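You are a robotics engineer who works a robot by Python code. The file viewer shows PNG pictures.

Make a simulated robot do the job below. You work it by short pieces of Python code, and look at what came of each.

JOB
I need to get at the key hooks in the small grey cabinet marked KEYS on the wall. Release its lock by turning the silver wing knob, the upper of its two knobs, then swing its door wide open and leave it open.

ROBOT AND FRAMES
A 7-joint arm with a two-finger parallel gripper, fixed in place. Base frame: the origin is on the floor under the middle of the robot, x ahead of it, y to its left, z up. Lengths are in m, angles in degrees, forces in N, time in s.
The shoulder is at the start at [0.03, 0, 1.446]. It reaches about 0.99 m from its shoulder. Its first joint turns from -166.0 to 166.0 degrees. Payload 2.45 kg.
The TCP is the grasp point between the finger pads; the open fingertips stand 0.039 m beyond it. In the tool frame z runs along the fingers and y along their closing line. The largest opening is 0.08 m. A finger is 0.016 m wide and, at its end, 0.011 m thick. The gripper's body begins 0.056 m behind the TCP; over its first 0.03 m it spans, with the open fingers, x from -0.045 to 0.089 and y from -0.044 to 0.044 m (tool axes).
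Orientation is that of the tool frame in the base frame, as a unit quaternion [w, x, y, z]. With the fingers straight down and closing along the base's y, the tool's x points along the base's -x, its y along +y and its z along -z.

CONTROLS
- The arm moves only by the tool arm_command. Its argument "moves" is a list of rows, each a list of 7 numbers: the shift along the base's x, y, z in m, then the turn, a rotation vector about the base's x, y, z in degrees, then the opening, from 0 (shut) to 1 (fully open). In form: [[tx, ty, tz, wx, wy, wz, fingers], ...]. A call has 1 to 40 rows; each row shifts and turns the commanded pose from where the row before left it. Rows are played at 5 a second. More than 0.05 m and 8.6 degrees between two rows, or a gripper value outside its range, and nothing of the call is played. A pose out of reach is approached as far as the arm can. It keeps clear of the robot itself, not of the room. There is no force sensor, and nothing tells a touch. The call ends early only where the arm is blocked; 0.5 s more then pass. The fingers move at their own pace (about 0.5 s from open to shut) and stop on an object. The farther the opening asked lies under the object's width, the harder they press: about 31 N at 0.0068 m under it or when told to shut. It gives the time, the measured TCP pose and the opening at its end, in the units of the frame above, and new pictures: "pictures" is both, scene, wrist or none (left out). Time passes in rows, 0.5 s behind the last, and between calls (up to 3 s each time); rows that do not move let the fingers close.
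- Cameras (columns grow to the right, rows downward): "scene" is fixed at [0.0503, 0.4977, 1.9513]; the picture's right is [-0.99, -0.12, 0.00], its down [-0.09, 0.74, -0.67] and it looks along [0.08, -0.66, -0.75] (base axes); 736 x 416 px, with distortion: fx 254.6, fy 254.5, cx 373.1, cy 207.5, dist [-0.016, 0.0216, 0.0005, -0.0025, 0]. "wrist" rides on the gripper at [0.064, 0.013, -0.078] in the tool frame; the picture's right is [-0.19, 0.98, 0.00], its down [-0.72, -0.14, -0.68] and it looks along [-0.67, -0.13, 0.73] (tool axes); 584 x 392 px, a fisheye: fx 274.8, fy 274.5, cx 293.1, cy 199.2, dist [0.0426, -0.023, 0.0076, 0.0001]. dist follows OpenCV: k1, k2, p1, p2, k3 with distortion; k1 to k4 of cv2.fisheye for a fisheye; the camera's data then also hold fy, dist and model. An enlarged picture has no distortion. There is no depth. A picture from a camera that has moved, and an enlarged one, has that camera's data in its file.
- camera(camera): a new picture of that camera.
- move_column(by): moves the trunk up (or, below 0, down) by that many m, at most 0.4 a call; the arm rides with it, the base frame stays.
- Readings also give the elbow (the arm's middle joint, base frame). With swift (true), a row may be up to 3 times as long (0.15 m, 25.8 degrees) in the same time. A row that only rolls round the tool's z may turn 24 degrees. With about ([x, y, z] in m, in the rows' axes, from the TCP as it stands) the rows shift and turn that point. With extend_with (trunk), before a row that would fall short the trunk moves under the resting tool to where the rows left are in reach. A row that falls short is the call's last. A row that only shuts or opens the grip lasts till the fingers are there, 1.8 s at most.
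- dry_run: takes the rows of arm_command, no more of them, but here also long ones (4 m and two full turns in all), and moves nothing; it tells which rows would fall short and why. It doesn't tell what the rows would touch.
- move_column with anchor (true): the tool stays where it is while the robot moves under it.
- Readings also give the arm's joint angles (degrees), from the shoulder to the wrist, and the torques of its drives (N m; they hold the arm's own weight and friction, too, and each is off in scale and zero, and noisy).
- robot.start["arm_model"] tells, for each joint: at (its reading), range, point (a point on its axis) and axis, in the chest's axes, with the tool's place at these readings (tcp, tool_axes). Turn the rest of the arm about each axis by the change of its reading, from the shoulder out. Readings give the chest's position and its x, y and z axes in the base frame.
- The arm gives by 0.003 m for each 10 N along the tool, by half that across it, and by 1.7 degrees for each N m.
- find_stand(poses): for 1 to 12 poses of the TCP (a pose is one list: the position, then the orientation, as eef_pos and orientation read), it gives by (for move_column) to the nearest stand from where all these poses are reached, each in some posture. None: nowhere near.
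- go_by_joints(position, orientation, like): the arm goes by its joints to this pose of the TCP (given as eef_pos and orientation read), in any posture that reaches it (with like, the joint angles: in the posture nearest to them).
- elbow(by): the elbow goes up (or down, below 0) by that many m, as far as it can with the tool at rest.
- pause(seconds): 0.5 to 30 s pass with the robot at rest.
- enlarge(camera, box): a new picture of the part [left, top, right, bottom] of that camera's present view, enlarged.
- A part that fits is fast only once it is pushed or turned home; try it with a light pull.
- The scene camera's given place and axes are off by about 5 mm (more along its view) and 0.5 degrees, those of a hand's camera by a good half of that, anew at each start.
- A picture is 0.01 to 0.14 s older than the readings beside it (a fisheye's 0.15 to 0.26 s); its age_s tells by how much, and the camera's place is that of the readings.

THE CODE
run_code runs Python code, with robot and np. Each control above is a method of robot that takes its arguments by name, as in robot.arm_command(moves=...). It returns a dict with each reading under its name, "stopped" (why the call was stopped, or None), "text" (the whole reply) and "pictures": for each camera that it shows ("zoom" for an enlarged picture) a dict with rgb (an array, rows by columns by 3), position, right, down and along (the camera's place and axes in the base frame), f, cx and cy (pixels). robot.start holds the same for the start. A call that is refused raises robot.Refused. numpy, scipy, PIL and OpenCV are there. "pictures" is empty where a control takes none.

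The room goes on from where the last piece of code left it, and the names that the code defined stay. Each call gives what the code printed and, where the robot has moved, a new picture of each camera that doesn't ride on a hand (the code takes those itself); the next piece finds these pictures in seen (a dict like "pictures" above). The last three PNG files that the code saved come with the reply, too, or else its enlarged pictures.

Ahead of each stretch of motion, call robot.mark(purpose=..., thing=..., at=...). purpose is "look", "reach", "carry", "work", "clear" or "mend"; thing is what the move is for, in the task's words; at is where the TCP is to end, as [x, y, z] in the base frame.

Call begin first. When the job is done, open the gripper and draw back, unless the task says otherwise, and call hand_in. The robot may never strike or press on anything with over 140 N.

Request:
begin()

```text
The code runs in /workdir/runs/start0.
time: 0.0
eef_pos: [0.5333, 0.094, 1.5183]
orientation: [0.001, -0.001, 1.0, 0.0]
finger_gap: 0.0799
joint angles: [-8.0, 16.1, 3.2, 95.9, -1.0, 68.1, 11.5]
joint torques: [0.59, -25.58, -1.81, -13.23, -0.01, 0.2, -0.07]
elbow: [0.1795, 0.0227, 1.8243]
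trunk travel left (down, up): [-0.475, 0.065]
chest position: [-0.0001, 0.0002, 1.4471]
chest axes: [[1.0, -0.0002, -0.0003], [0.0002, 1.0, -0.0001], [0.0003, 0.0001, 1.0]]
at 0 s; pictures: scene
```

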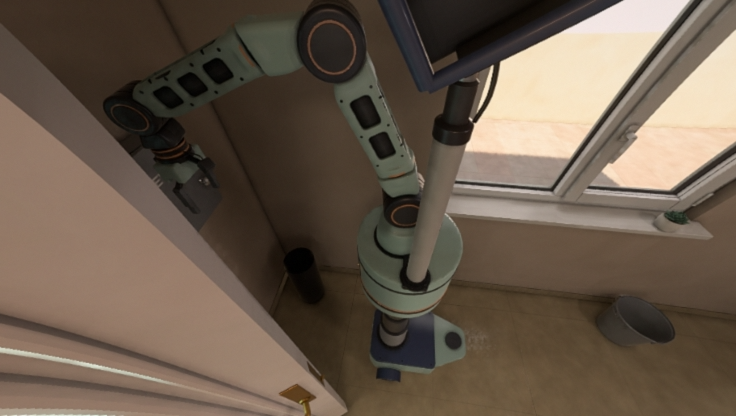

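```python
from PIL import Image
import cv2
print(robot.start.keys())
print(robot.start['arm_model'])
print(robot.start['text'])
def sv(p,name):
    Image.fromarray(p['rgb']).save(name)
r=robot.camera(camera='wrist'); w0=r['pictures']['wrist']; sv(w0,'w0.png')
print({k:v for k,v in w0.items() if k!='rgb'})
r=robot.enlarge(camera='scene',box=[90,100,260,260]); z=r['pictures']['zoom']; sv(z,'z0.png')
print({k:v for k,v in z.items() if k!='rgb'})
```

```text
dict_keys(['stopped', 'text', 'time', 'eef_pos', 'orientation', 'finger_gap', 'joint angles', 'joint torques', 'elbow', 'trunk travel left (down, up)', 'chest position', 'chest axes', 'pictures', 'arm_model'])
{'at': [-8.01, 16.08, 3.21, 95.88, -0.96, 68.07, 11.46], 'range': [[-164.0, 164.0], [-84.0, 118.0], [-147.0, 147.0], [2.0, 147.0], [-164.0, 164.0], [-115.0, 115.0], [-172.0, 172.0]], 'point': [[0.0296, -0.0001, -0.1728], [0.0296, -0.0001, 0.0003], [0.0629, 0.0046, 0.1172], [0.1779, 0.023, 0.3791], [0.3015, 0.0474, 0.3711], [0.533, 0.0942, 0.2761], [0.533, 0.0942, 0.2061]], 'axis': [[0.0003, 0.0001, -1.0], [-0.1393, 0.9902, 0.0], [0.2739, 0.0385, 0.961], [-0.1923, 0.9812, 0.0155], [0.9093, 0.1841, -0.3731], [-0.1985, 0.9801, 0.0], [0.0003, 0.0001, -1.0]], 'slides': [False, False, False, False, False, False, False], 'tcp': [0.533, 0.0943, 0.0725], 'tool_axes': [[-1.0, 0.0002, -0.0003], [0.0002, 1.0, 0.0001], [0.0003, 0.0001, -1.0]]}
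time: 0.0
eef_pos: [0.5333, 0.094, 1.5183]
orientation: [0.001, -0.001, 1.0, 0.0]
finger_gap: 0.0799
joint angles: [-8.0, 16.1, 3.2, 95.9, -1.0, 68.1, 11.5]
joint torques: [0.59, -25.58, -1.81, -13.23, -0.01, 0.2, -0.07]
elbow: [0.1795, 0.0227, 1.8243]
trunk travel left (down, up): [-0.475, 0.065]
chest position: [-0.0001, 0.0002, 1.4471]
chest axes: [[1.0, -0.0002, -0.0003], [0.0002, 1.0, -0.0001], [0.0003, 0.0001, 1.0]]
{'position': array([0.4694, 0.1063, 1.5972]), 'right': array([1.926e-01, 9.813e-01, 2.000e-04]), 'down': array([ 0.7171, -0.1408,  0.6827]), 'along': array([ 0.67  , -0.1313, -0.7307]), 'f': 274.8, 'cx': 293.1, 'cy': 199.2, 'fy': 274.5, 'dist': array([ 0.0426, -0.023 ,  0.0076,  0.0001]), 'model': 'fisheye', 'age_s': 0.201}
{'position': array([0.0503, 0.4977, 1.9513]), 'right': array([-0.9927, -0.1206,  0.    ]), 'down': array([-0.0899,  0.7401, -0.6665]), 'along': array([ 0.0803, -0.6616, -0.7455]), 'f': 661.0, 'cx': 874.9, 'cy': 279.6, 'age_s': 0.085}
at 0 s; pictures: w0.png, z0.png
```

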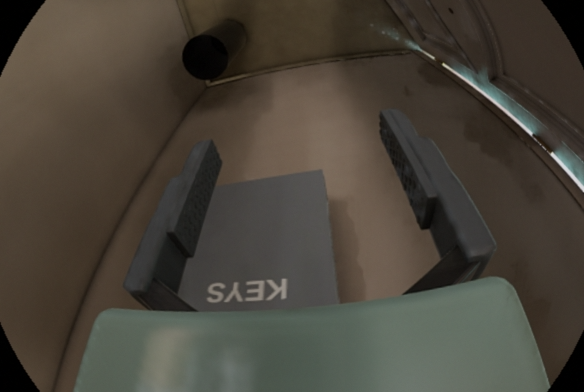

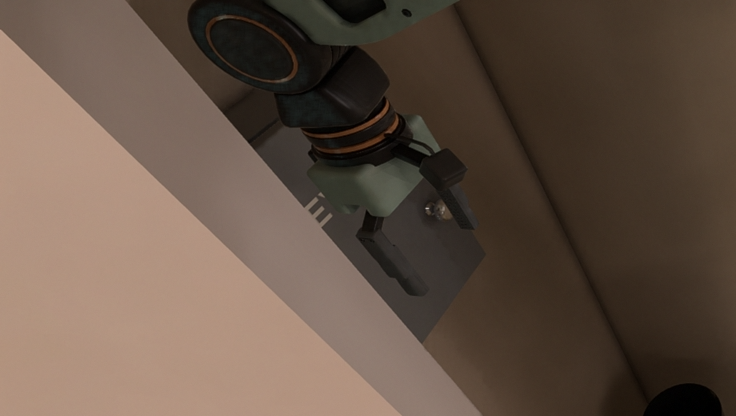

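```python
r=robot.enlarge(camera='scene',box=[140,140,230,240]); z1=r['pictures']['zoom']; 
def br(p,g=0.6):
    a=p['rgb'].astype(float)/255
    return (255*a**g).astype(np.uint8)
Image.fromarray(br(z1)).save('z1.png')
print({k:v for k,v in z1.items() if k!='rgb'})
r=robot.enlarge(camera='wrist',box=[130,130,400,330]); z2=r['pictures']['zoom']; Image.fromarray(br(z2)).save('z2.png')
print({k:v for k,v in z2.items() if k!='rgb'}, z2['rgb'].shape)
s0=robot.camera(camera='scene')['pictures']['scene']
Image.fromarray(br(s0)).resize((1472,832),Image.LANCZOS).save('s0.png')
```

```text
{'position': array([0.0503, 0.4977, 1.9513]), 'right': array([-0.9927, -0.1206,  0.    ]), 'down': array([-0.0899,  0.7401, -0.6665]), 'along': array([ 0.0803, -0.6616, -0.7455]), 'f': 1058.8, 'cx': 1145.9, 'cy': 280.9, 'age_s': 0.085}
{'position': array([0.4694, 0.1063, 1.5972]), 'right': array([1.926e-01, 9.813e-01, 2.000e-04]), 'down': array([ 0.7171, -0.1408,  0.6827]), 'along': array([ 0.67  , -0.1313, -0.7307]), 'f': 502.3, 'cx': 363.1, 'cy': 218.5, 'age_s': 0.201} (584, 584, 3)
at 0 s; pictures: z1.png, z2.png, s0.png
```

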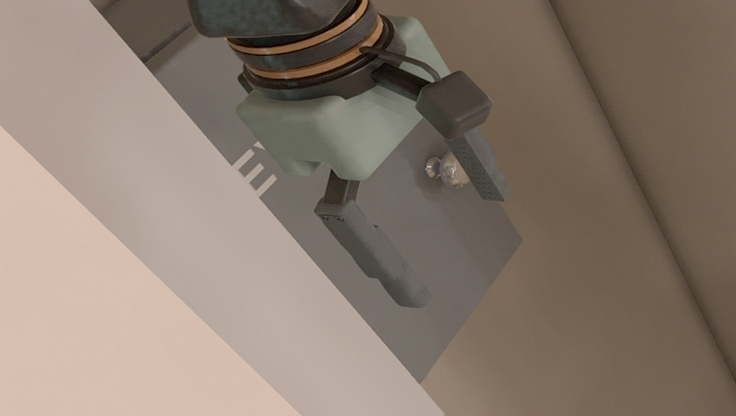

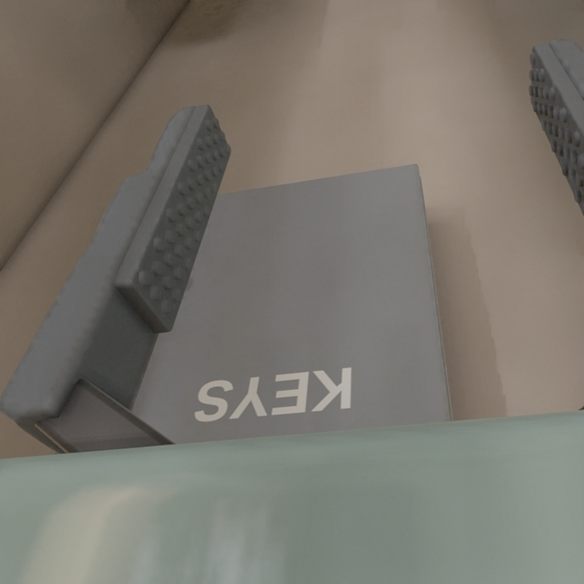

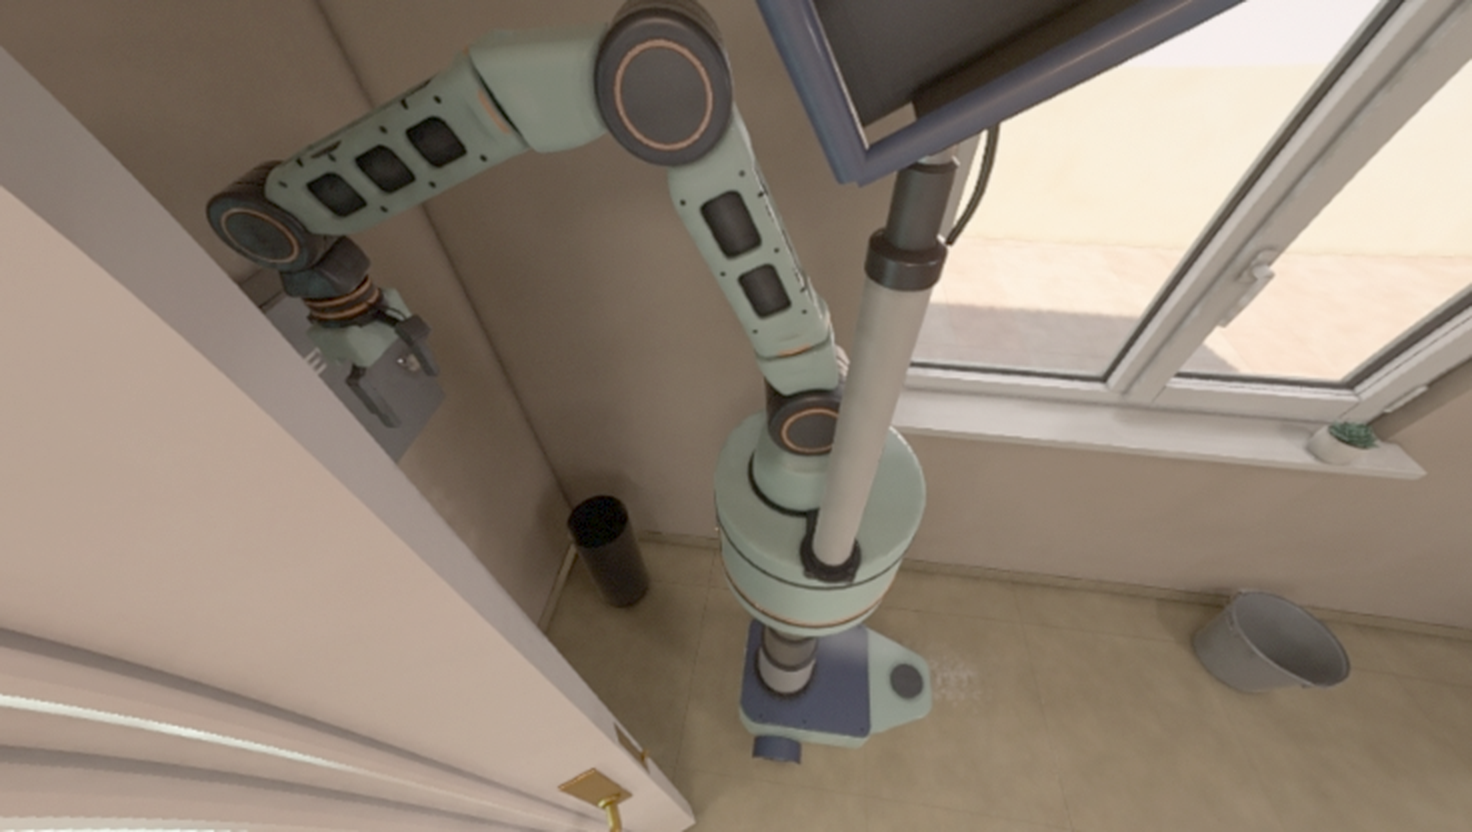

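```python
def ray(p,u,v):
    if p.get('model')=='fisheye':
        K=np.array([[p['f'],0,p['cx']],[0,p['fy'],p['cy']],[0,0,1]])
        x,y=cv2.fisheye.undistortPoints(np.array([[[u,v]]],float),K,np.array(p['dist']))[0,0]
    elif 'dist' in p:
        K=np.array([[p['f'],0,p['cx']],[0,p['fy'],p['cy']],[0,0,1]])
        x,y=cv2.undistortPoints(np.array([[[u,v]]],float),K,np.array(p['dist']))[0,0]
    else:
        x,y=(u-p['cx'])/p['f'],(v-p['cy'])/p['f']
    d=p['along']+x*p['right']+y*p['down']
    return np.array(p['position']),d/np.linalg.norm(d)
def proj(p,X):
    d=np.array(X)-p['position']; c=np.array([d@p['right'],d@p['down'],d@p['along']])
    if p.get('model')=='fisheye':
        K=np.array([[p['f'],0,p['cx']],[0,p['fy'],p['cy']],[0,0,1]])
        return cv2.fisheye.projectPoints(c.reshape(1,1,3),np.zeros(3),np.zeros(3),K,np.array(p['dist']))[0][0,0]
    if 'dist' in p:
        K=np.array([[p['f'],0,p['cx']],[0,p['fy'],p['cy']],[0,0,1]])
        return cv2.projectPoints(c.reshape(1,1,3),np.zeros(3),np.zeros(3),K,np.array(p['dist']))[0][0,0]
    return np.array([p['cx']+p['f']*c[0]/c[2],p['cy']+p['f']*c[1]/c[2]])
def tri(rays):
    A=np.zeros((3,3));b=np.zeros(3)
    for o,d in rays:
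        M=np.eye(3)-np.outer(d,d);A+=M;b+=M@o
    X=np.linalg.solve(A,b)
    return X,[np.linalg.norm(np.cross(X-o,d)) for o,d in rays]
def onpl(r,n,c):
    o,d=r;n=np.array(n,float);return o+d*(c-o@n)/(d@n)
np.set_printoptions(precision=4,suppress=True)
print('floor',onpl(ray(w0,205,87),[0,0,1],0),onpl(ray(w0,300,66),[0,0,1],0),onpl(ray(w0,410,54),[0,0,1],0))
print('floor s',[onpl(ray(s0,u/2,v/2),[0,0,1],0) for u,v in [(577,545),(545,635),(720,548),(1400,632),(695,822)]])
# bottom edge as the cut of two planes
def pl(p,a,b):
    o,d1=ray(p,*a);_,d2=ray(p,*b);n=np.cross(d1,d2);n/=np.linalg.norm(n);return n,n@o
n1,c1=pl(z1,(523,239),(420,383)); n2,c2=pl(z2,(416,164),(222,194))
print(np.cross(n1,n2)/np.linalg.norm(np.cross(n1,n2)))
print(onpl(ray(z1,523,239),n2,c2),onpl(ray(z2,416,164),n1,c1))
print(tri([ray(z1,274,177),ray(z2,272,375)]))
r=robot.enlarge(camera='scene',box=[145,160,185,200]); z3=r['pictures']['zoom'];Image.fromarray(br(z3)).save('z3.png')
r=robot.enlarge(camera='scene',box=[180,160,230,200]); z4=r['pictures']['zoom'];Image.fromarray(br(z4)).save('z4.png')
Image.fromarray(br(w0)).resize((1168,784),Image.LANCZOS).save('w0b.png')
```

```text
floor [ 0.9078 -0.5283  0.    ] [0.9114 0.0603 0.    ] [0.9188 0.7187 0.    ]
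floor s [array([ 0.8746, -0.4241,  0.    ]), array([ 0.8678, -0.0575,  0.    ]), array([ 0.2789, -0.4824,  0.    ]), array([-2.2385, -0.4716,  0.    ]), array([0.2131, 0.409 , 0.    ])]
[-0.0046 -1.      0.004 ]
[ 0.876  -0.2687  1.0622] [0.8777 0.0978 1.0608]
(array([ 0.8011, -0.0289,  1.3927]), [np.float64(0.004208797817325953), np.float64(0.004208797817325577)])
at 0 s; pictures: z3.png, z4.png, w0b.png
```

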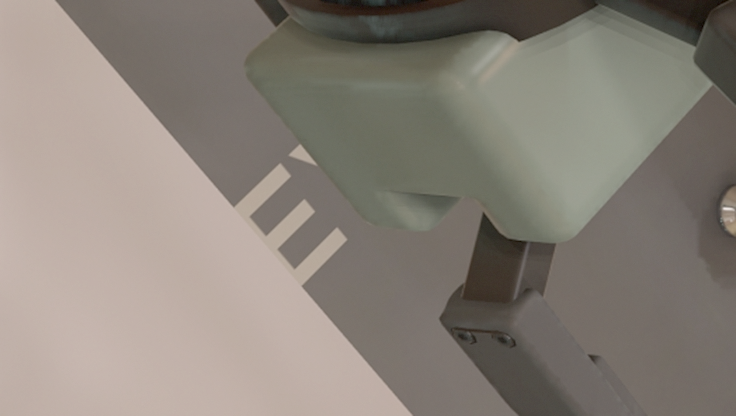

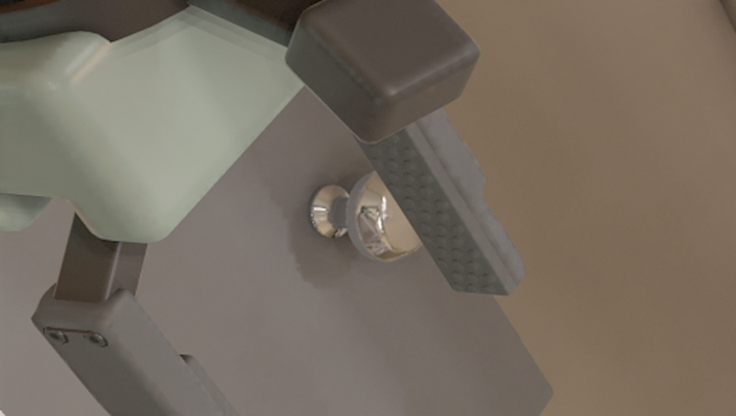

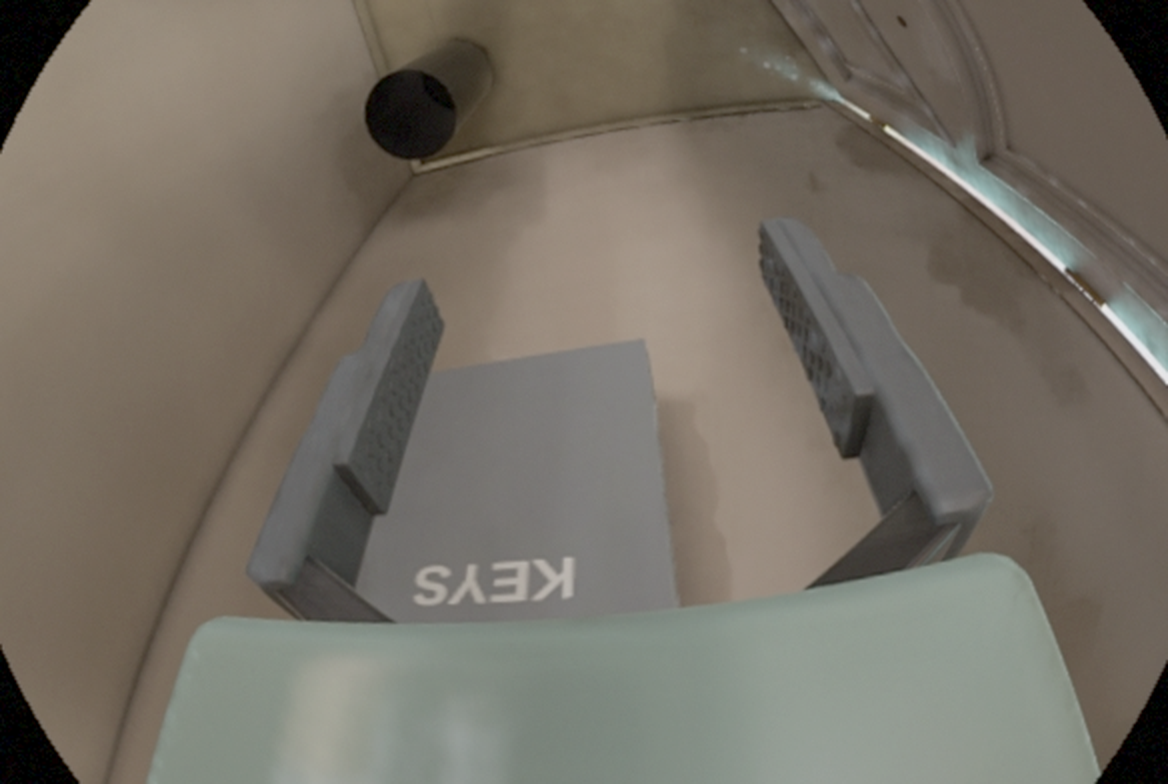

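```python
print(tri([ray(z3,341,233),ray(z2,271,375)]))
print(tri([ray(z3,285,168),ray(z2,273,414)]))
for X in (0.78,0.80,0.82):
    print(X)
    print(' s corner',onpl(ray(z1,523,239),[1,0,0],X),onpl(ray(z1,420,383),[1,0,0],X),' w corner',onpl(ray(z2,416,164),[1,0,0],X),onpl(ray(z2,222,194),[1,0,0],X),onpl(ray(z2,450,420),[1,0,0],X))
    print(' knob base',onpl(ray(z4,328,211),[1,0,0],X), 'top edge', onpl(ray(z1,150,68),[1,0,0],X), onpl(ray(z1,192,30),[1,0,0],X),'right edge',onpl(ray(z4,305,88),[1,0,0],X))
    print(' K',onpl(ray(z2,352,368),[1,0,0],X),' S',onpl(ray(z2,195,415),[1,0,0],X))
# room door free edge
print([onpl(ray(s0,u/2,v/2),[0,0,1],zz) for u,v,zz in [(695,822,0),(595,790,1.0),(630,745,1.0)]])
n1,c1=pl(s0,(0,92),(200,292));print(n1,c1)
n1,c1=pl(s0,(0,22),(300,330));print(n1,c1)
```

```text
(array([ 0.8017, -0.03  ,  1.3922]), [np.float64(0.004230592663470038), np.float64(0.0042305926634705155)])
(array([ 0.7777, -0.0136,  1.4363]), [np.float64(0.004513864225012682), np.float64(0.004513864225012682)])
0.78
 s corner [ 0.78   -0.1796  1.1656] [0.78   0.0053 1.1658]  w corner [0.78   0.0999 1.1891] [ 0.78   -0.1076  1.1887] [0.78   0.1007 1.454 ]
 knob base [ 0.78   -0.1367  1.303 ] top edge [0.78   0.0049 1.519 ] [ 0.78   -0.0359  1.5208] right edge [ 0.78   -0.1577  1.3431]
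 K [0.78   0.0374 1.4108]  S [ 0.78   -0.0741  1.4347]
0.8
 s corner [ 0.8    -0.1982  1.1441] [ 0.8    -0.0082  1.1442]  w corner [0.8    0.0995 1.1628] [ 0.8    -0.1214  1.1624] [0.8    0.1003 1.4448]
 knob base [ 0.8    -0.154   1.2852] top edge [ 0.8    -0.0086  1.5071] [ 0.8    -0.0505  1.509 ] right edge [ 0.8    -0.1757  1.3264]
 K [0.8    0.033  1.3988]  S [ 0.8    -0.0858  1.4242]
0.82
 s corner [ 0.82   -0.2168  1.1225] [ 0.82   -0.0216  1.1227]  w corner [0.82   0.099  1.1365] [ 0.82   -0.1352  1.1361] [0.82   0.0999 1.4356]
 knob base [ 0.82   -0.1714  1.2674] top edge [ 0.82   -0.0221  1.4953] [ 0.82   -0.0652  1.4972] right edge [ 0.82   -0.1936  1.3097]
 K [0.82   0.0286 1.3868]  S [ 0.82   -0.0974  1.4137]
[array([0.2131, 0.409 , 0.    ]), array([0.2867, 0.4351, 1.    ]), array([0.2502, 0.3733, 1.    ])]
[0.4973 0.8645 0.0726] 0.5969039369070881
[ 0.5525  0.8323 -0.0446] 0.3550155112942036
at 0 s; pictures: none, as the robot has not moved
```

```python
from scipy.spatial.transform import Rotation as Rot, Slerp
def Rq(q): return Rot.from_quat([q[1],q[2],q[3],q[0]])
def qR(R):
    q=R.as_quat(); return [q[3],q[0],q[1],q[2]]
def Rtool(z,x):
    z=np.array(z,float);z/=np.linalg.norm(z);x=np.array(x,float);x-=z*(x@z);x/=np.linalg.norm(x)
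    return Rot.from_matrix(np.c_[x,np.cross(z,x),z])
cur={'p':np.array(robot.start['eef_pos']),'R':Rtool([0,0,-1],[-1,0,0]),'g':1.0}
def rows_from(poses,start=None):
    s=start or cur
    p,R=s['p'],s['R'];rows=[]
    for p2,R2,g in poses:
        rows.append([*map(float,np.array(p2)-p),*map(float,(R2*R.inv()).as_rotvec(degrees=True)),float(g)]);p,R=np.array(p2),R2
    return rows
def seg(p0,R0,g0,p1,R1,g1,n,ease=True):
    sl=Slerp([0,1],Rot.concatenate([R0,R1]));out=[]
    for i in range(1,n+1):
        t=i/n
        if ease: t=0.5*t+0.5*(3*t*t-2*t**3)
        out.append((np.array(p0)+(np.array(p1)-p0)*t,sl(t),g0+(g1-g0)*t))
    return out
def show(r):
    for k in ['stopped','time','eef_pos','orientation','finger_gap','joint angles','joint torques','elbow']: print(k,r.get(k))
def play(poses,pictures='both',**kw):
    r=robot.arm_command(moves=rows_from(poses),pictures=pictures,**kw)
    cur['p'],cur['R'],cur['g']=np.array(poses[-1][0]),poses[-1][1],poses[-1][2]
    show(r)
    print('err',np.array(r['eef_pos'])-cur['p'],(Rq(r['orientation'])*cur['R'].inv()).as_rotvec(degrees=True))
    return r
R1=Rtool([1,0,0],[0,0,-1])
P=seg(cur['p'],cur['R'],1,[0.63,-0.15,1.37],R1,1,14)
print(robot.dry_run(moves=rows_from(P))['text'])
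```

```text
every row is in reach
at 0 s; pictures: scene
```

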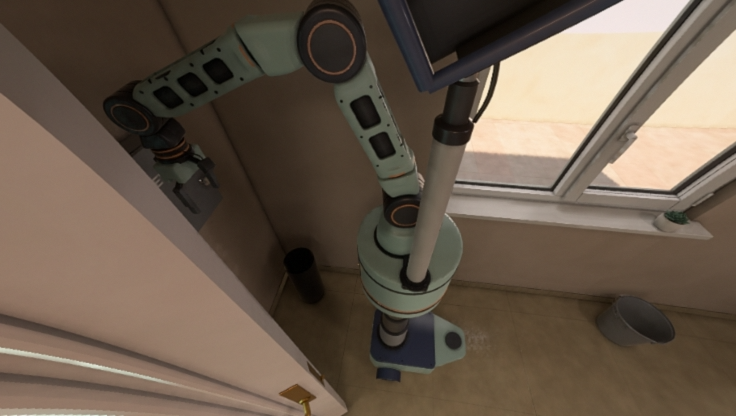

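```python
robot.mark(purpose='reach',thing='silver wing knob',at=[0.64,-0.15,1.365])
P=seg(cur['p'],cur['R'],1,[0.64,-0.15,1.365],R1,1,14)
r=play(P)
w1=robot.camera(camera='wrist')['pictures']['wrist']
Image.fromarray(br(w1)).resize((1168,784),Image.LANCZOS).save('w1.png')
z5=robot.enlarge(camera='scene',box=[130,125,240,240])['pictures']['zoom'];Image.fromarray(br(z5)).save('z5.png')
```

```text
stopped None
time 3.5
eef_pos [0.6421, -0.1497, 1.3652]
orientation [0.706, 0.0, 0.708, 0.001]
finger_gap 0.0799
joint angles [37.4, 44.6, 20.0, 123.1, -23.5, -71.4, -7.1]
joint torques [0.92, -31.18, 0.93, -7.01, -0.28, -1.43, -0.07]
elbow [0.2833, -0.1774, 1.7084]
err [0.0021 0.0003 0.0002] [0.081  0.1621 0.081 ]
at 3 s; pictures: scene, w1.png, z5.png
```

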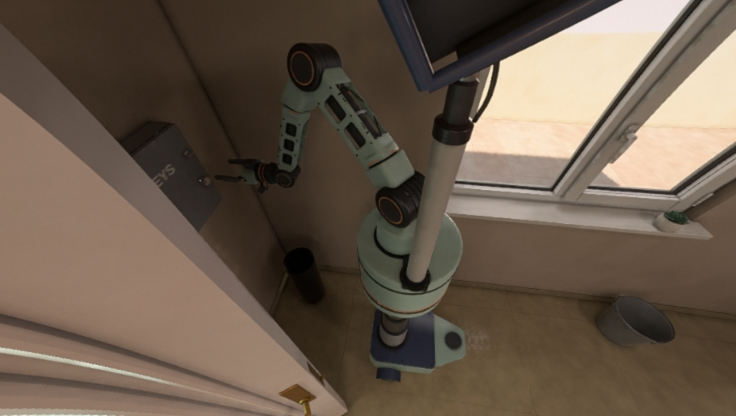

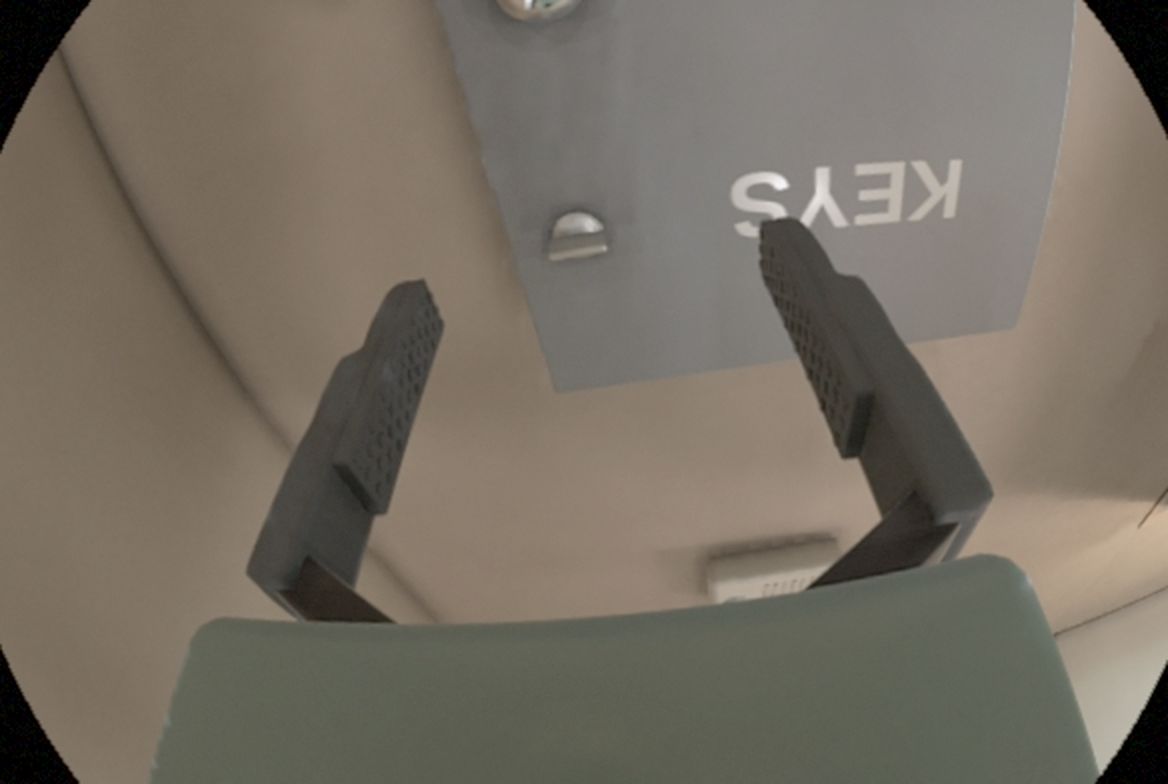

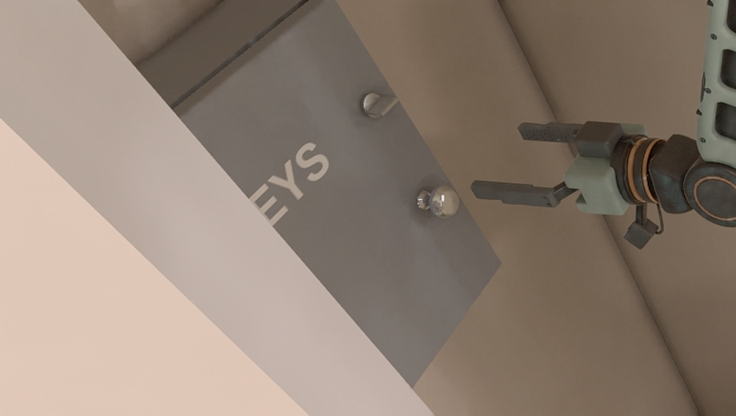

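```python
z6=robot.enlarge(camera='wrist',box=[250,80,330,160])['pictures']['zoom'];Image.fromarray(br(z6,0.8)).save('z6.png')
z7=robot.enlarge(camera='scene',box=[170,138,220,194])['pictures']['zoom'];Image.fromarray(br(z7)).save('z7.png')
z8=robot.enlarge(camera='wrist',box=[200,0,560,220])['pictures']['zoom'];Image.fromarray(br(z8,0.8)).save('z8.png')
for z in (z6,z7,z8): print({k:v for k,v in z.items() if k!='rgb'})
```

```text
{'position': array([ 0.5622, -0.1381,  1.3009]), 'right': array([-0.0006,  0.9807,  0.1955]), 'down': array([-0.6786, -0.144 ,  0.7202]), 'along': array([ 0.7345, -0.1323,  0.6656]), 'f': 1823.3, 'cx': 314.0, 'cy': 845.3, 'age_s': 0.184}
{'position': array([0.0503, 0.4977, 1.9513]), 'right': array([-0.9927, -0.1206,  0.    ]), 'down': array([-0.0899,  0.7401, -0.6665]), 'along': array([ 0.0803, -0.6616, -0.7455]), 'f': 1888.5, 'cx': 1684.9, 'cy': 516.1, 'age_s': 0.101}
{'position': array([ 0.5622, -0.1381,  1.3009]), 'right': array([-0.0006,  0.9807,  0.1955]), 'down': array([-0.6786, -0.144 ,  0.7202]), 'along': array([ 0.7345, -0.1323,  0.6656]), 'f': 227.4, 'cx': 96.1, 'cy': 487.5, 'age_s': 0.184}
at 3 s; pictures: z6.png, z7.png, z8.png
```

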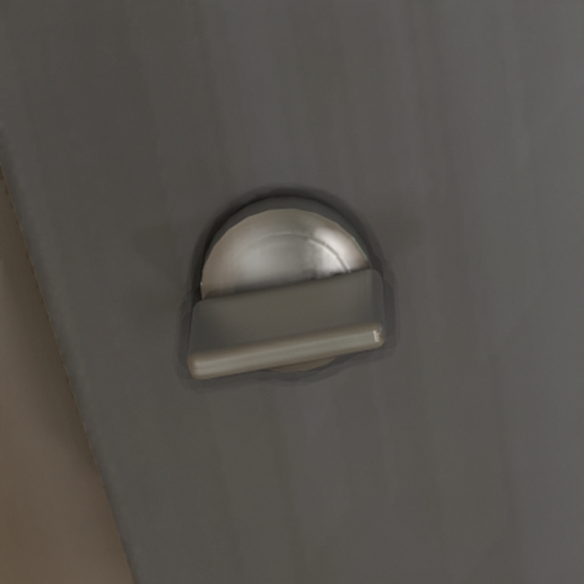

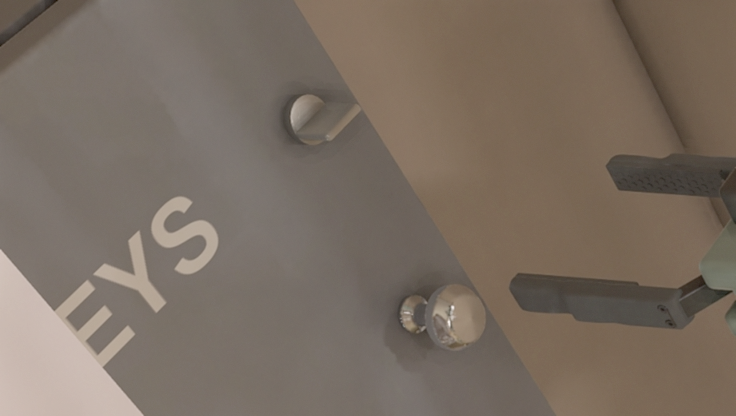

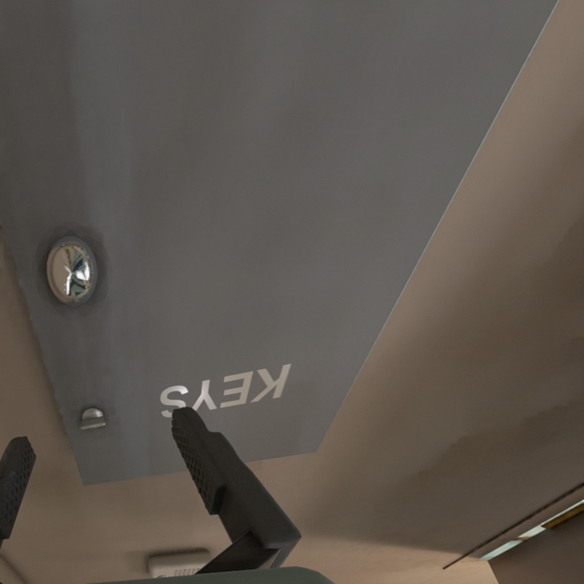

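```python
def r2(p,U,V): return ray(p,(U+.5)/2-.5,(V+.5)/2-.5)
print('Kbl',tri([ray(z2,352,368),r2(w1,961,160)]))
print('Ktl',tri([ray(z2,350,408),r2(w1,956,217)]))
print('Ebr',tri([ray(z2,271,375),r2(w1,856,164)]),tri([ray(z7,134,337),r2(w1,856,164)]))
print('Etr',tri([ray(z2,273,414),r2(w1,857,224)]),tri([ray(z7,91,282),r2(w1,857,224)]))
print('wing tip +y',tri([ray(z6,380,336),ray(z7,327,138)]))
print('wing tip -y',tri([ray(z6,193,366),ray(z7,358,107)]))
print('wing base',tri([ray(z6,287,290),ray(z7,308,119)]))
print('ball',tri([ray(z8,72,270),ray(z7,456,316)]))
print('top right',tri([r2(w1,556,392),ray(z5,326,-8)]))
for X in (0.79,0.80,0.81):
    print(X,'TR',onpl(r2(w1,556,392),[1,0,0],X),'TL',onpl(r2(w1,1015,327),[1,0,0],X),'L',onpl(ray(z8,557,0),[1,0,0],X),'R',onpl(ray(z8,0,235),[1,0,0],X))
Image.fromarray(br(z2)[340:440,180:380]).resize((1200,600),Image.LANCZOS).save('a.png')
z9=robot.enlarge(camera='wrist',box=[350,50,500,150])['pictures']['zoom'];Image.fromarray(br(z9,0.8)).save('z9.png')
```

```text
Kbl (array([0.8029, 0.0326, 1.3968]), [np.float64(0.00035140540964417524), np.float64(0.00035140540964435154)])
Ktl (array([0.801 , 0.0326, 1.4287]), [np.float64(0.001028289879104953), np.float64(0.0010282898791050263)])
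Ebr (array([ 0.8008, -0.0298,  1.3961]), [np.float64(0.0014940325536445635), np.float64(0.0014940325536442836)]) (array([ 0.7968, -0.0275,  1.3909]), [np.float64(0.003995182797183582), np.float64(0.00399518279718347)])
Etr (array([ 0.8022, -0.0256,  1.428 ]), [np.float64(9.847985540378038e-05), np.float64(9.847985540385005e-05)]) (array([ 0.795 , -0.0268,  1.4221]), [np.float64(0.0030995727641098384), np.float64(0.0030995727641097894)])
wing tip +y (array([ 0.7735, -0.149 ,  1.407 ]), [np.float64(0.0025597971485603658), np.float64(0.0025597971485602955)])
wing tip -y (array([ 0.7732, -0.1732,  1.4066]), [np.float64(0.0020967954572810444), np.float64(0.002096795457281085)])
wing base (array([ 0.791 , -0.1612,  1.4071]), [np.float64(0.002333083517754146), np.float64(0.002333083517754334)])
ball (array([ 0.77  , -0.1512,  1.2927]), [np.float64(0.0023494056059032665), np.float64(0.0023494056059035527)])
top right (array([ 0.801 , -0.196 ,  1.5069]), [np.float64(0.0018328736843877596), np.float64(0.0018328736843877514)])
0.79 TR [ 0.79   -0.1949  1.4988] TL [0.79   0.0884 1.4999] L [0.79   0.0872 1.2507] R [ 0.79   -0.1973  1.2677]
0.8 TR [ 0.8    -0.1974  1.5075] TL [0.8    0.0983 1.5087] L [0.8    0.0971 1.2485] R [ 0.8    -0.1999  1.2663]
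0.81 TR [ 0.81   -0.1999  1.5162] TL [0.81   0.1083 1.5174] L [0.81   0.107  1.2463] R [ 0.81   -0.2025  1.2648]
at 3 s; pictures: a.png, z9.png
```

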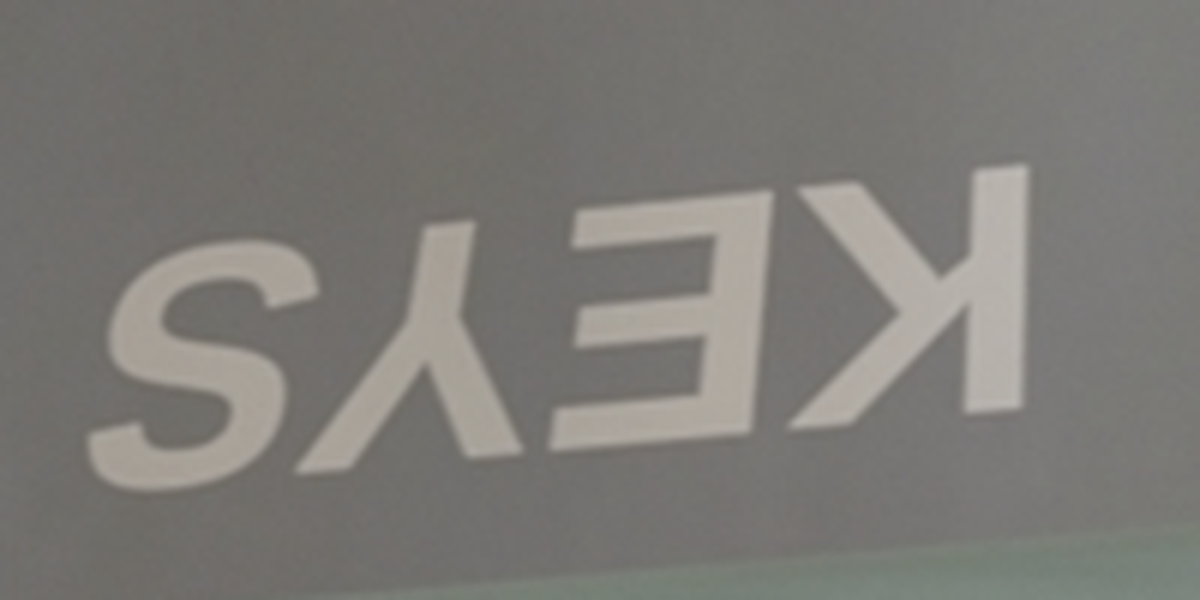

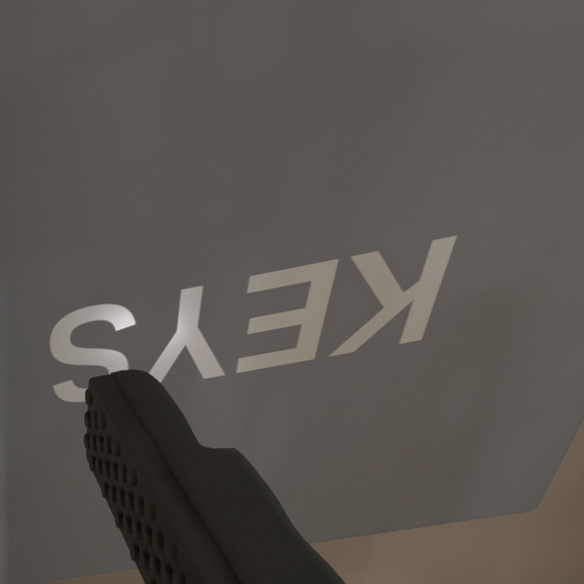

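```python
print(onpl(ray(z6,287,290),[1,0,0],0.797), onpl(ray(z6,287,351),[1,0,0],0.777))
Rl=Rtool([1,0,0],[0,1,0])
robot.mark(purpose='reach',thing='silver wing knob',at=[0.70,-0.162,1.411])
P=seg(cur['p'],cur['R'],1,[0.70,-0.162,1.411],Rl,0.3,14)
print(robot.dry_run(moves=rows_from(P))['text'])
r=play(P)
w2=robot.camera(camera='wrist')['pictures']['wrist']
Image.fromarray(br(w2)).resize((1168,784),Image.LANCZOS).save('w2.png')
z10=robot.enlarge(camera='scene',box=[170,130,240,194])['pictures']['zoom'];Image.fromarray(br(z10)).save('z10.png')
z11=robot.enlarge(camera='wrist',box=[220,90,380,250])['pictures']['zoom'];Image.fromarray(br(z11)).save('z11.png')
r2_=r
```

```text
[ 0.797  -0.1638  1.4115] [ 0.777  -0.1633  1.4102]
every row is in reach
stopped None
time 7.2
eef_pos [0.7013, -0.163, 1.4109]
orientation [0.501, 0.5, 0.498, 0.5]
finger_gap 0.0288
joint angles [57.0, 53.9, 49.7, 113.2, -21.9, -53.0, 63.5]
joint torques [0.35, -32.45, 5.62, -7.41, -0.46, -1.07, -0.09]
elbow [0.2409, -0.2722, 1.6643]
err [ 0.0013 -0.001  -0.0001] [ 0.0573 -0.172  -0.172 ]
at 7 s; pictures: scene, w2.png, z10.png, z11.png
```

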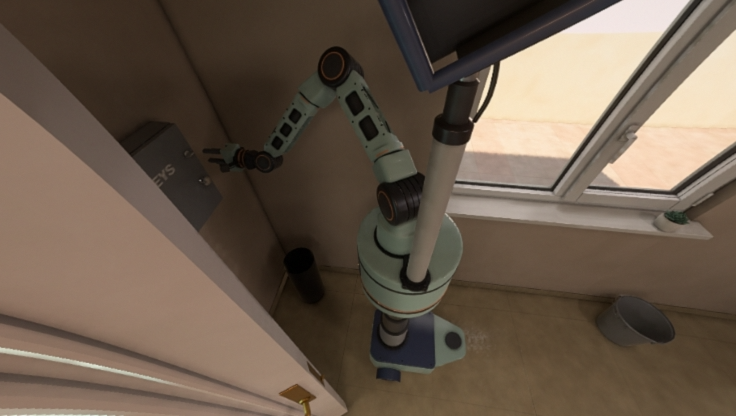

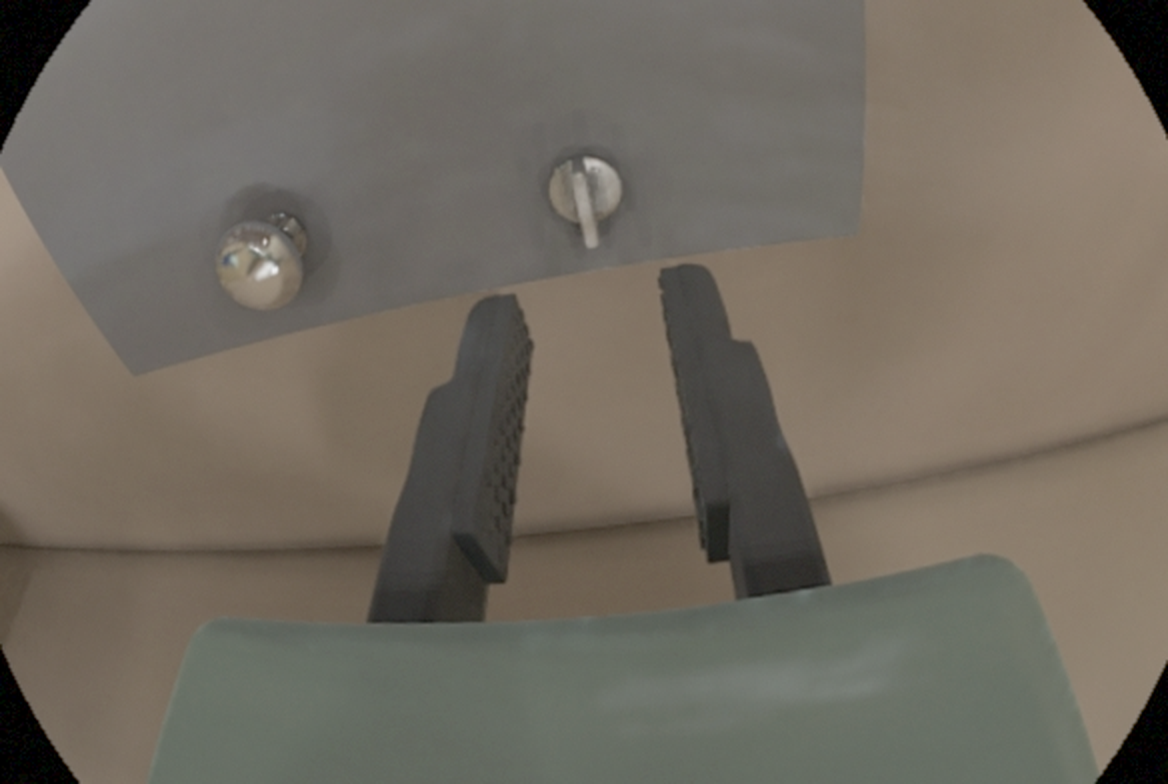

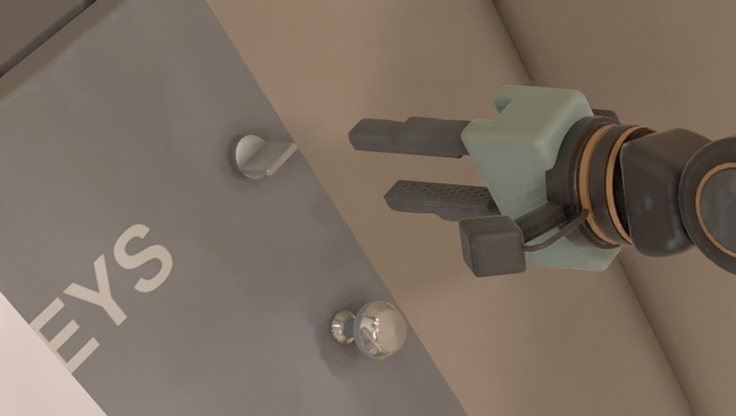

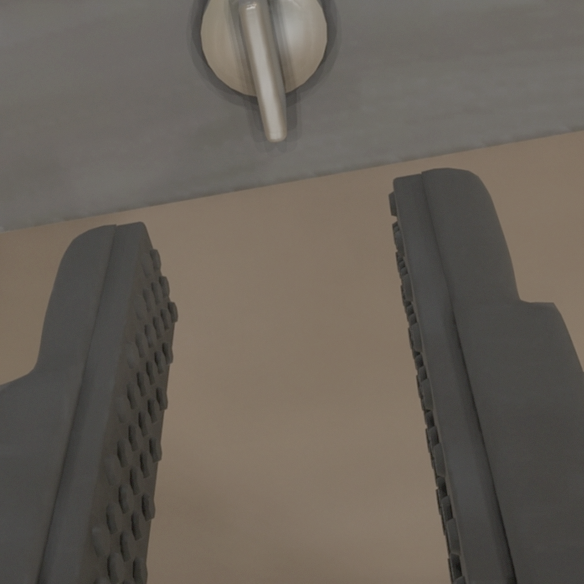

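```python
z12=robot.enlarge(camera='wrist',box=[260,65,330,135])['pictures']['zoom'];Image.fromarray(br(z12,0.8)).save('z12.png')
z13=robot.enlarge(camera='wrist',box=[95,90,170,165])['pictures']['zoom'];Image.fromarray(br(z13,0.8)).save('z13.png')
def totool(rr,r):
    R=Rq(r['orientation']);o,d=rr
    return R.inv().apply(o-np.array(r['eef_pos'])),R.inv().apply(d)
# finger tips: near edge at tool x=+0.008
for uv in [(142,222),(394,179)]:
    print('tip',onpl(totool(ray(z11,*uv),r2_),[1,0,0],0.008),onpl(totool(ray(z11,*uv),r2_),[1,0,0],0.006))
for uv in [(424,280),(762,224)]:
    print('tip open',onpl(totool(r2(w0,*uv),robot.start),[1,0,0],0.008),onpl(totool(r2(w0,*uv),robot.start),[1,0,0],0.006))
print('TR',tri([r2(w1,556,392),r2(w2,858,234)]))
print('BR',onpl(r2(w2,136,375),[1,0,0],0.801))
print('wing -y',tri([ray(z6,193,366),ray(z11,277,138)]))
print('wing +y',tri([ray(z6,380,336),ray(z11,250,6)]))
print('ball',tri([ray(z8,72,270),r2(w2,260,266)]))
```

```text
tip [ 0.008  -0.012   0.0181] [ 0.006  -0.0129  0.0216]
tip [0.008  0.0183 0.0179] [0.006  0.0184 0.0214]
tip open [ 0.008  -0.0379  0.0315] [ 0.006  -0.0397  0.0355]
tip open [0.008  0.0406 0.0303] [0.006  0.0417 0.0342]
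TR (array([ 0.8014, -0.1983,  1.5094]), [np.float64(0.0006568631662313645), np.float64(0.000656863166231172)])
BR [ 0.801  -0.1972  1.1616]
wing -y (array([ 0.7791, -0.1768,  1.4115]), [np.float64(0.0008954555261275768), np.float64(0.0008954555261275981)])
wing +y (array([ 0.7779, -0.1523,  1.4116]), [np.float64(0.0011214731872746528), np.float64(0.0011214731872747638)])
ball (array([ 0.7812, -0.1552,  1.2945]), [np.float64(0.001634717656535402), np.float64(0.0016347176565351554)])
at 7 s; pictures: z12.png, z13.png
```

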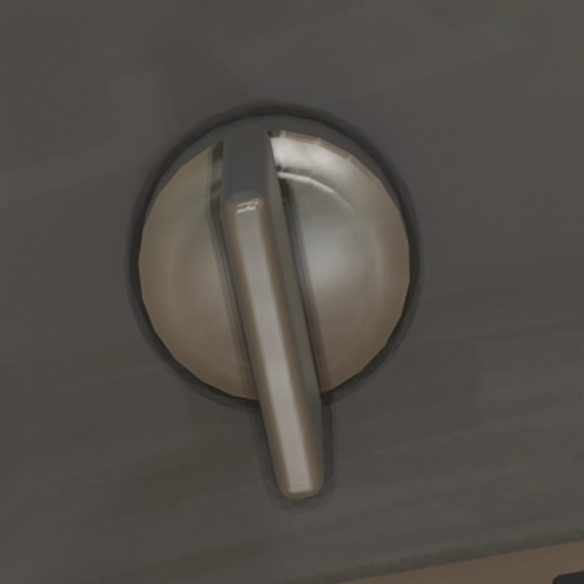

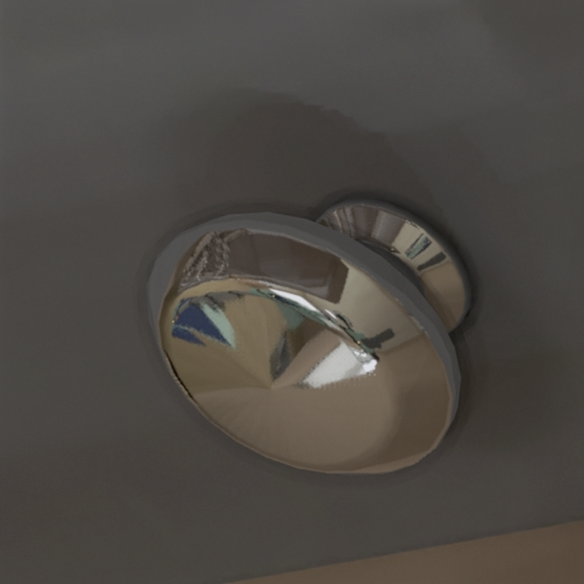

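```python
print('wing base w2',onpl(ray(z12,274,262),[1,0,0],0.798),'tip',onpl(ray(z12,246,203),[1,0,0],0.778),onpl(ray(z12,301,492),[1,0,0],0.778))
print('base tri',tri([ray(z12,274,262),ray(z6,287,290)]))
print('ball',tri([ray(z8,72,270),ray(z13,305,343)]),'stem base',onpl(ray(z13,390,275),[1,0,0],0.800))
print('open tips',onpl(ray(z7,511,285),[0,1,0],-0.1497+0.045),onpl(ray(z7,607,168),[0,1,0],-0.1497-0.045))
print('tips',onpl(ray(z10,349,135),[0,1,0],-0.163),onpl(ray(z10,385,197),[0,1,0],-0.163))
print('wing scene',onpl(ray(z10,283,158),[0,1,0],-0.164),onpl(ray(z10,251,156),[0,1,0],-0.164))
# pad back corners, by the known gap
for uv in [(455,533),(710,504),(490,581),(707,560)]:
    print(onpl(totool(r2(w2,*uv),r2_),[1,0,0],0.008),onpl(totool(r2(w2,*uv),r2_),[1,0,0],-0.008))
for uv in [(336,462),(858,396),(375,513),(842,455)]:
    print(onpl(totool(r2(w0,*uv),robot.start),[1,0,0],0.008),onpl(totool(r2(w0,*uv),robot.start),[1,0,0],-0.008))
```

```text
wing base w2 [ 0.798  -0.1657  1.4119] tip [ 0.778  -0.1532  1.4122] [ 0.778  -0.1773  1.4119]
base tri (array([ 0.7966, -0.1644,  1.4117]), [np.float64(0.0007507398564496789), np.float64(0.0007507398564497178)])
ball (array([ 0.7808, -0.1547,  1.2943]), [np.float64(0.0010978723340465011), np.float64(0.0010978723340466178)]) stem base [ 0.8    -0.156   1.2968]
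open tips [ 0.6804 -0.1047  1.3607] [ 0.6803 -0.1947  1.3601]
tips [ 0.7281 -0.163   1.4227] [ 0.7288 -0.163   1.3813]
wing scene [ 0.7779 -0.164   1.4025] [ 0.7969 -0.164   1.4022]
[ 0.008  -0.0146 -0.0392] [-0.008  -0.0228 -0.028 ]
[ 0.008   0.0185 -0.0391] [-0.008   0.0198 -0.0279]
[ 0.008  -0.0088 -0.0468] [-0.008  -0.0154 -0.0378]
[ 0.008   0.0171 -0.0469] [-0.008   0.0179 -0.0378]
[ 0.008  -0.0406 -0.0244] [-0.008  -0.0558 -0.0088]
[ 0.008   0.0408 -0.0256] [-0.008   0.0489 -0.0103]
[ 0.008  -0.0297 -0.0356] [-0.008  -0.0418 -0.0232]
[ 0.008   0.0349 -0.0356] [-0.008   0.0414 -0.0232]
at 7 s; pictures: none, as the robot has not moved
```

```python
print(robot.camera(camera='scene').get('finger_gap'))
WK=np.array([0.767,-0.165,1.4105])
robot.mark(purpose='reach',thing='silver wing knob',at=list(WK))
P=seg(cur['p'],cur['R'],0.3,WK,Rl,0.3,5)
r=play(P)
w3=robot.camera(camera='wrist')['pictures']['wrist']; r3=r
z14=robot.enlarge(camera='scene',box=[170,130,220,174])['pictures']['zoom'];Image.fromarray(br(z14)).save('z14.png')
z15=robot.enlarge(camera='wrist',box=[220,90,380,250])['pictures']['zoom'];Image.fromarray(br(z15)).save('z15.png')
```

```text
None
stopped None
time 8.7
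eef_pos [0.7675, -0.1664, 1.4112]
orientation [0.501, 0.499, 0.5, 0.5]
finger_gap 0.0244
joint angles [51.2, 58.3, 48.7, 100.6, -21.6, -46.5, 63.7]
joint torques [0.11, -35.0, 6.01, -8.3, -0.39, -1.1, -0.11]
elbow [0.2781, -0.2598, 1.6371]
err [ 0.0005 -0.0014  0.0007] [-0.1146 -0.1146 -0.    ]
at 9 s; pictures: scene, z14.png, z15.png
```

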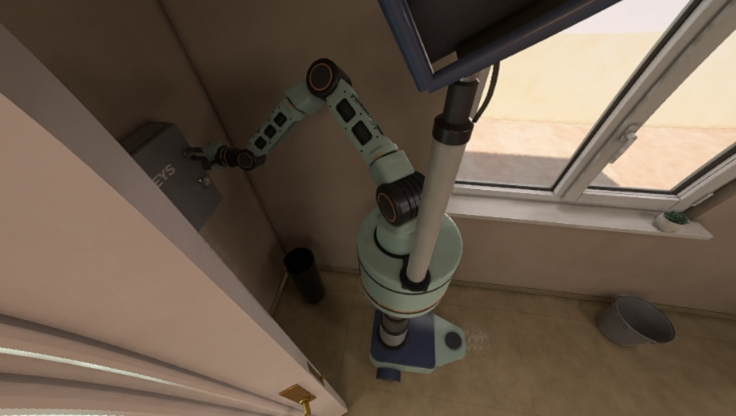

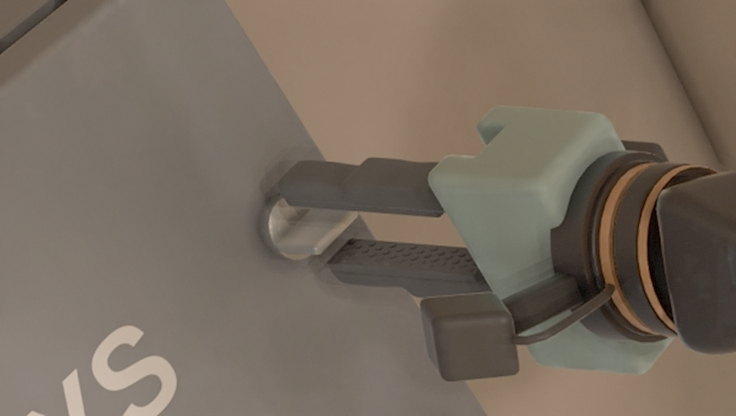

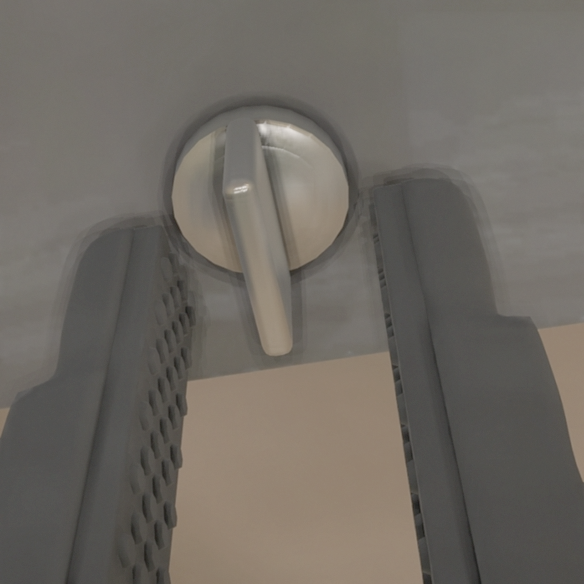

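```python
R3=Rq(r3['orientation']);p3=np.array(r3['eef_pos'])
for nm,uv,X in [('base',(260,190),0.798),('t+',(238,187),0.778),('t-',(277,350),0.778)]:
    Q=onpl(ray(z15,*uv),[1,0,0],X);print(nm,Q,R3.inv().apply(Q-p3))
for uv in [(160,226),(376,185)]:
    print('tip',onpl(totool(ray(z15,*uv),r3),[1,0,0],0.006))
print(tri([ray(z15,260,190),ray(z12,274,262),ray(z6,287,290)]))
print(tri([ray(z15,238,187),ray(z12,246,203),ray(z6,380,336)]))
print(tri([ray(z15,277,350),ray(z12,301,492),ray(z6,193,366)]))
```

```text
base [ 0.798  -0.1651  1.4115] [0.0013 0.0003 0.0305]
t+ [ 0.778  -0.1529  1.4116] [0.0135 0.0004 0.0105]
t- [ 0.778  -0.1759  1.4115] [-0.0095  0.0003  0.0105]
tip [ 0.006 -0.011  0.018]
tip [0.006  0.015  0.0187]
(array([ 0.7966, -0.1644,  1.4117]), [np.float64(8.489058587753204e-05), np.float64(0.0007921916633841868), np.float64(0.0007094777771545946)])
(array([ 0.7777, -0.1523,  1.4117]), [np.float64(0.0003538060788643505), np.float64(0.0009632349963335413), np.float64(0.0012487136689129975)])
(array([ 0.7789, -0.1768,  1.4114]), [np.float64(8.89329615818633e-05), np.float64(0.000980060720347883), np.float64(0.0008927861145142678)])
at 9 s; pictures: none, as the robot has not moved
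```

```python
WK=np.array([0.7705,-0.1645,1.4095])
robot.mark(purpose='reach',thing='silver wing knob',at=list(WK))
r=play([(WK,Rl,0.18),(WK,Rl,0.18),(WK,Rl,0.0)])
r4=r
z16=robot.enlarge(camera='scene',box=[170,130,220,174])['pictures']['zoom'];Image.fromarray(br(z16)).save('z16.png')
z17=robot.enlarge(camera='wrist',box=[220,90,380,250])['pictures']['zoom'];Image.fromarray(br(z17)).save('z17.png')
```

```text
stopped None
time 10.2
eef_pos [0.7714, -0.1653, 1.4089]
orientation [0.501, 0.499, 0.5, 0.499]
finger_gap 0.0041
joint angles [50.7, 58.7, 48.6, 99.8, -21.6, -46.1, 63.7]
joint torques [0.07, -38.49, 7.47, -8.6, -0.82, -1.84, -0.1]
elbow [0.2802, -0.2576, 1.6336]
err [ 0.0009 -0.0008 -0.0006] [-0.172  -0.0573 -0.0573]
at 10 s; pictures: scene, z16.png, z17.png
```

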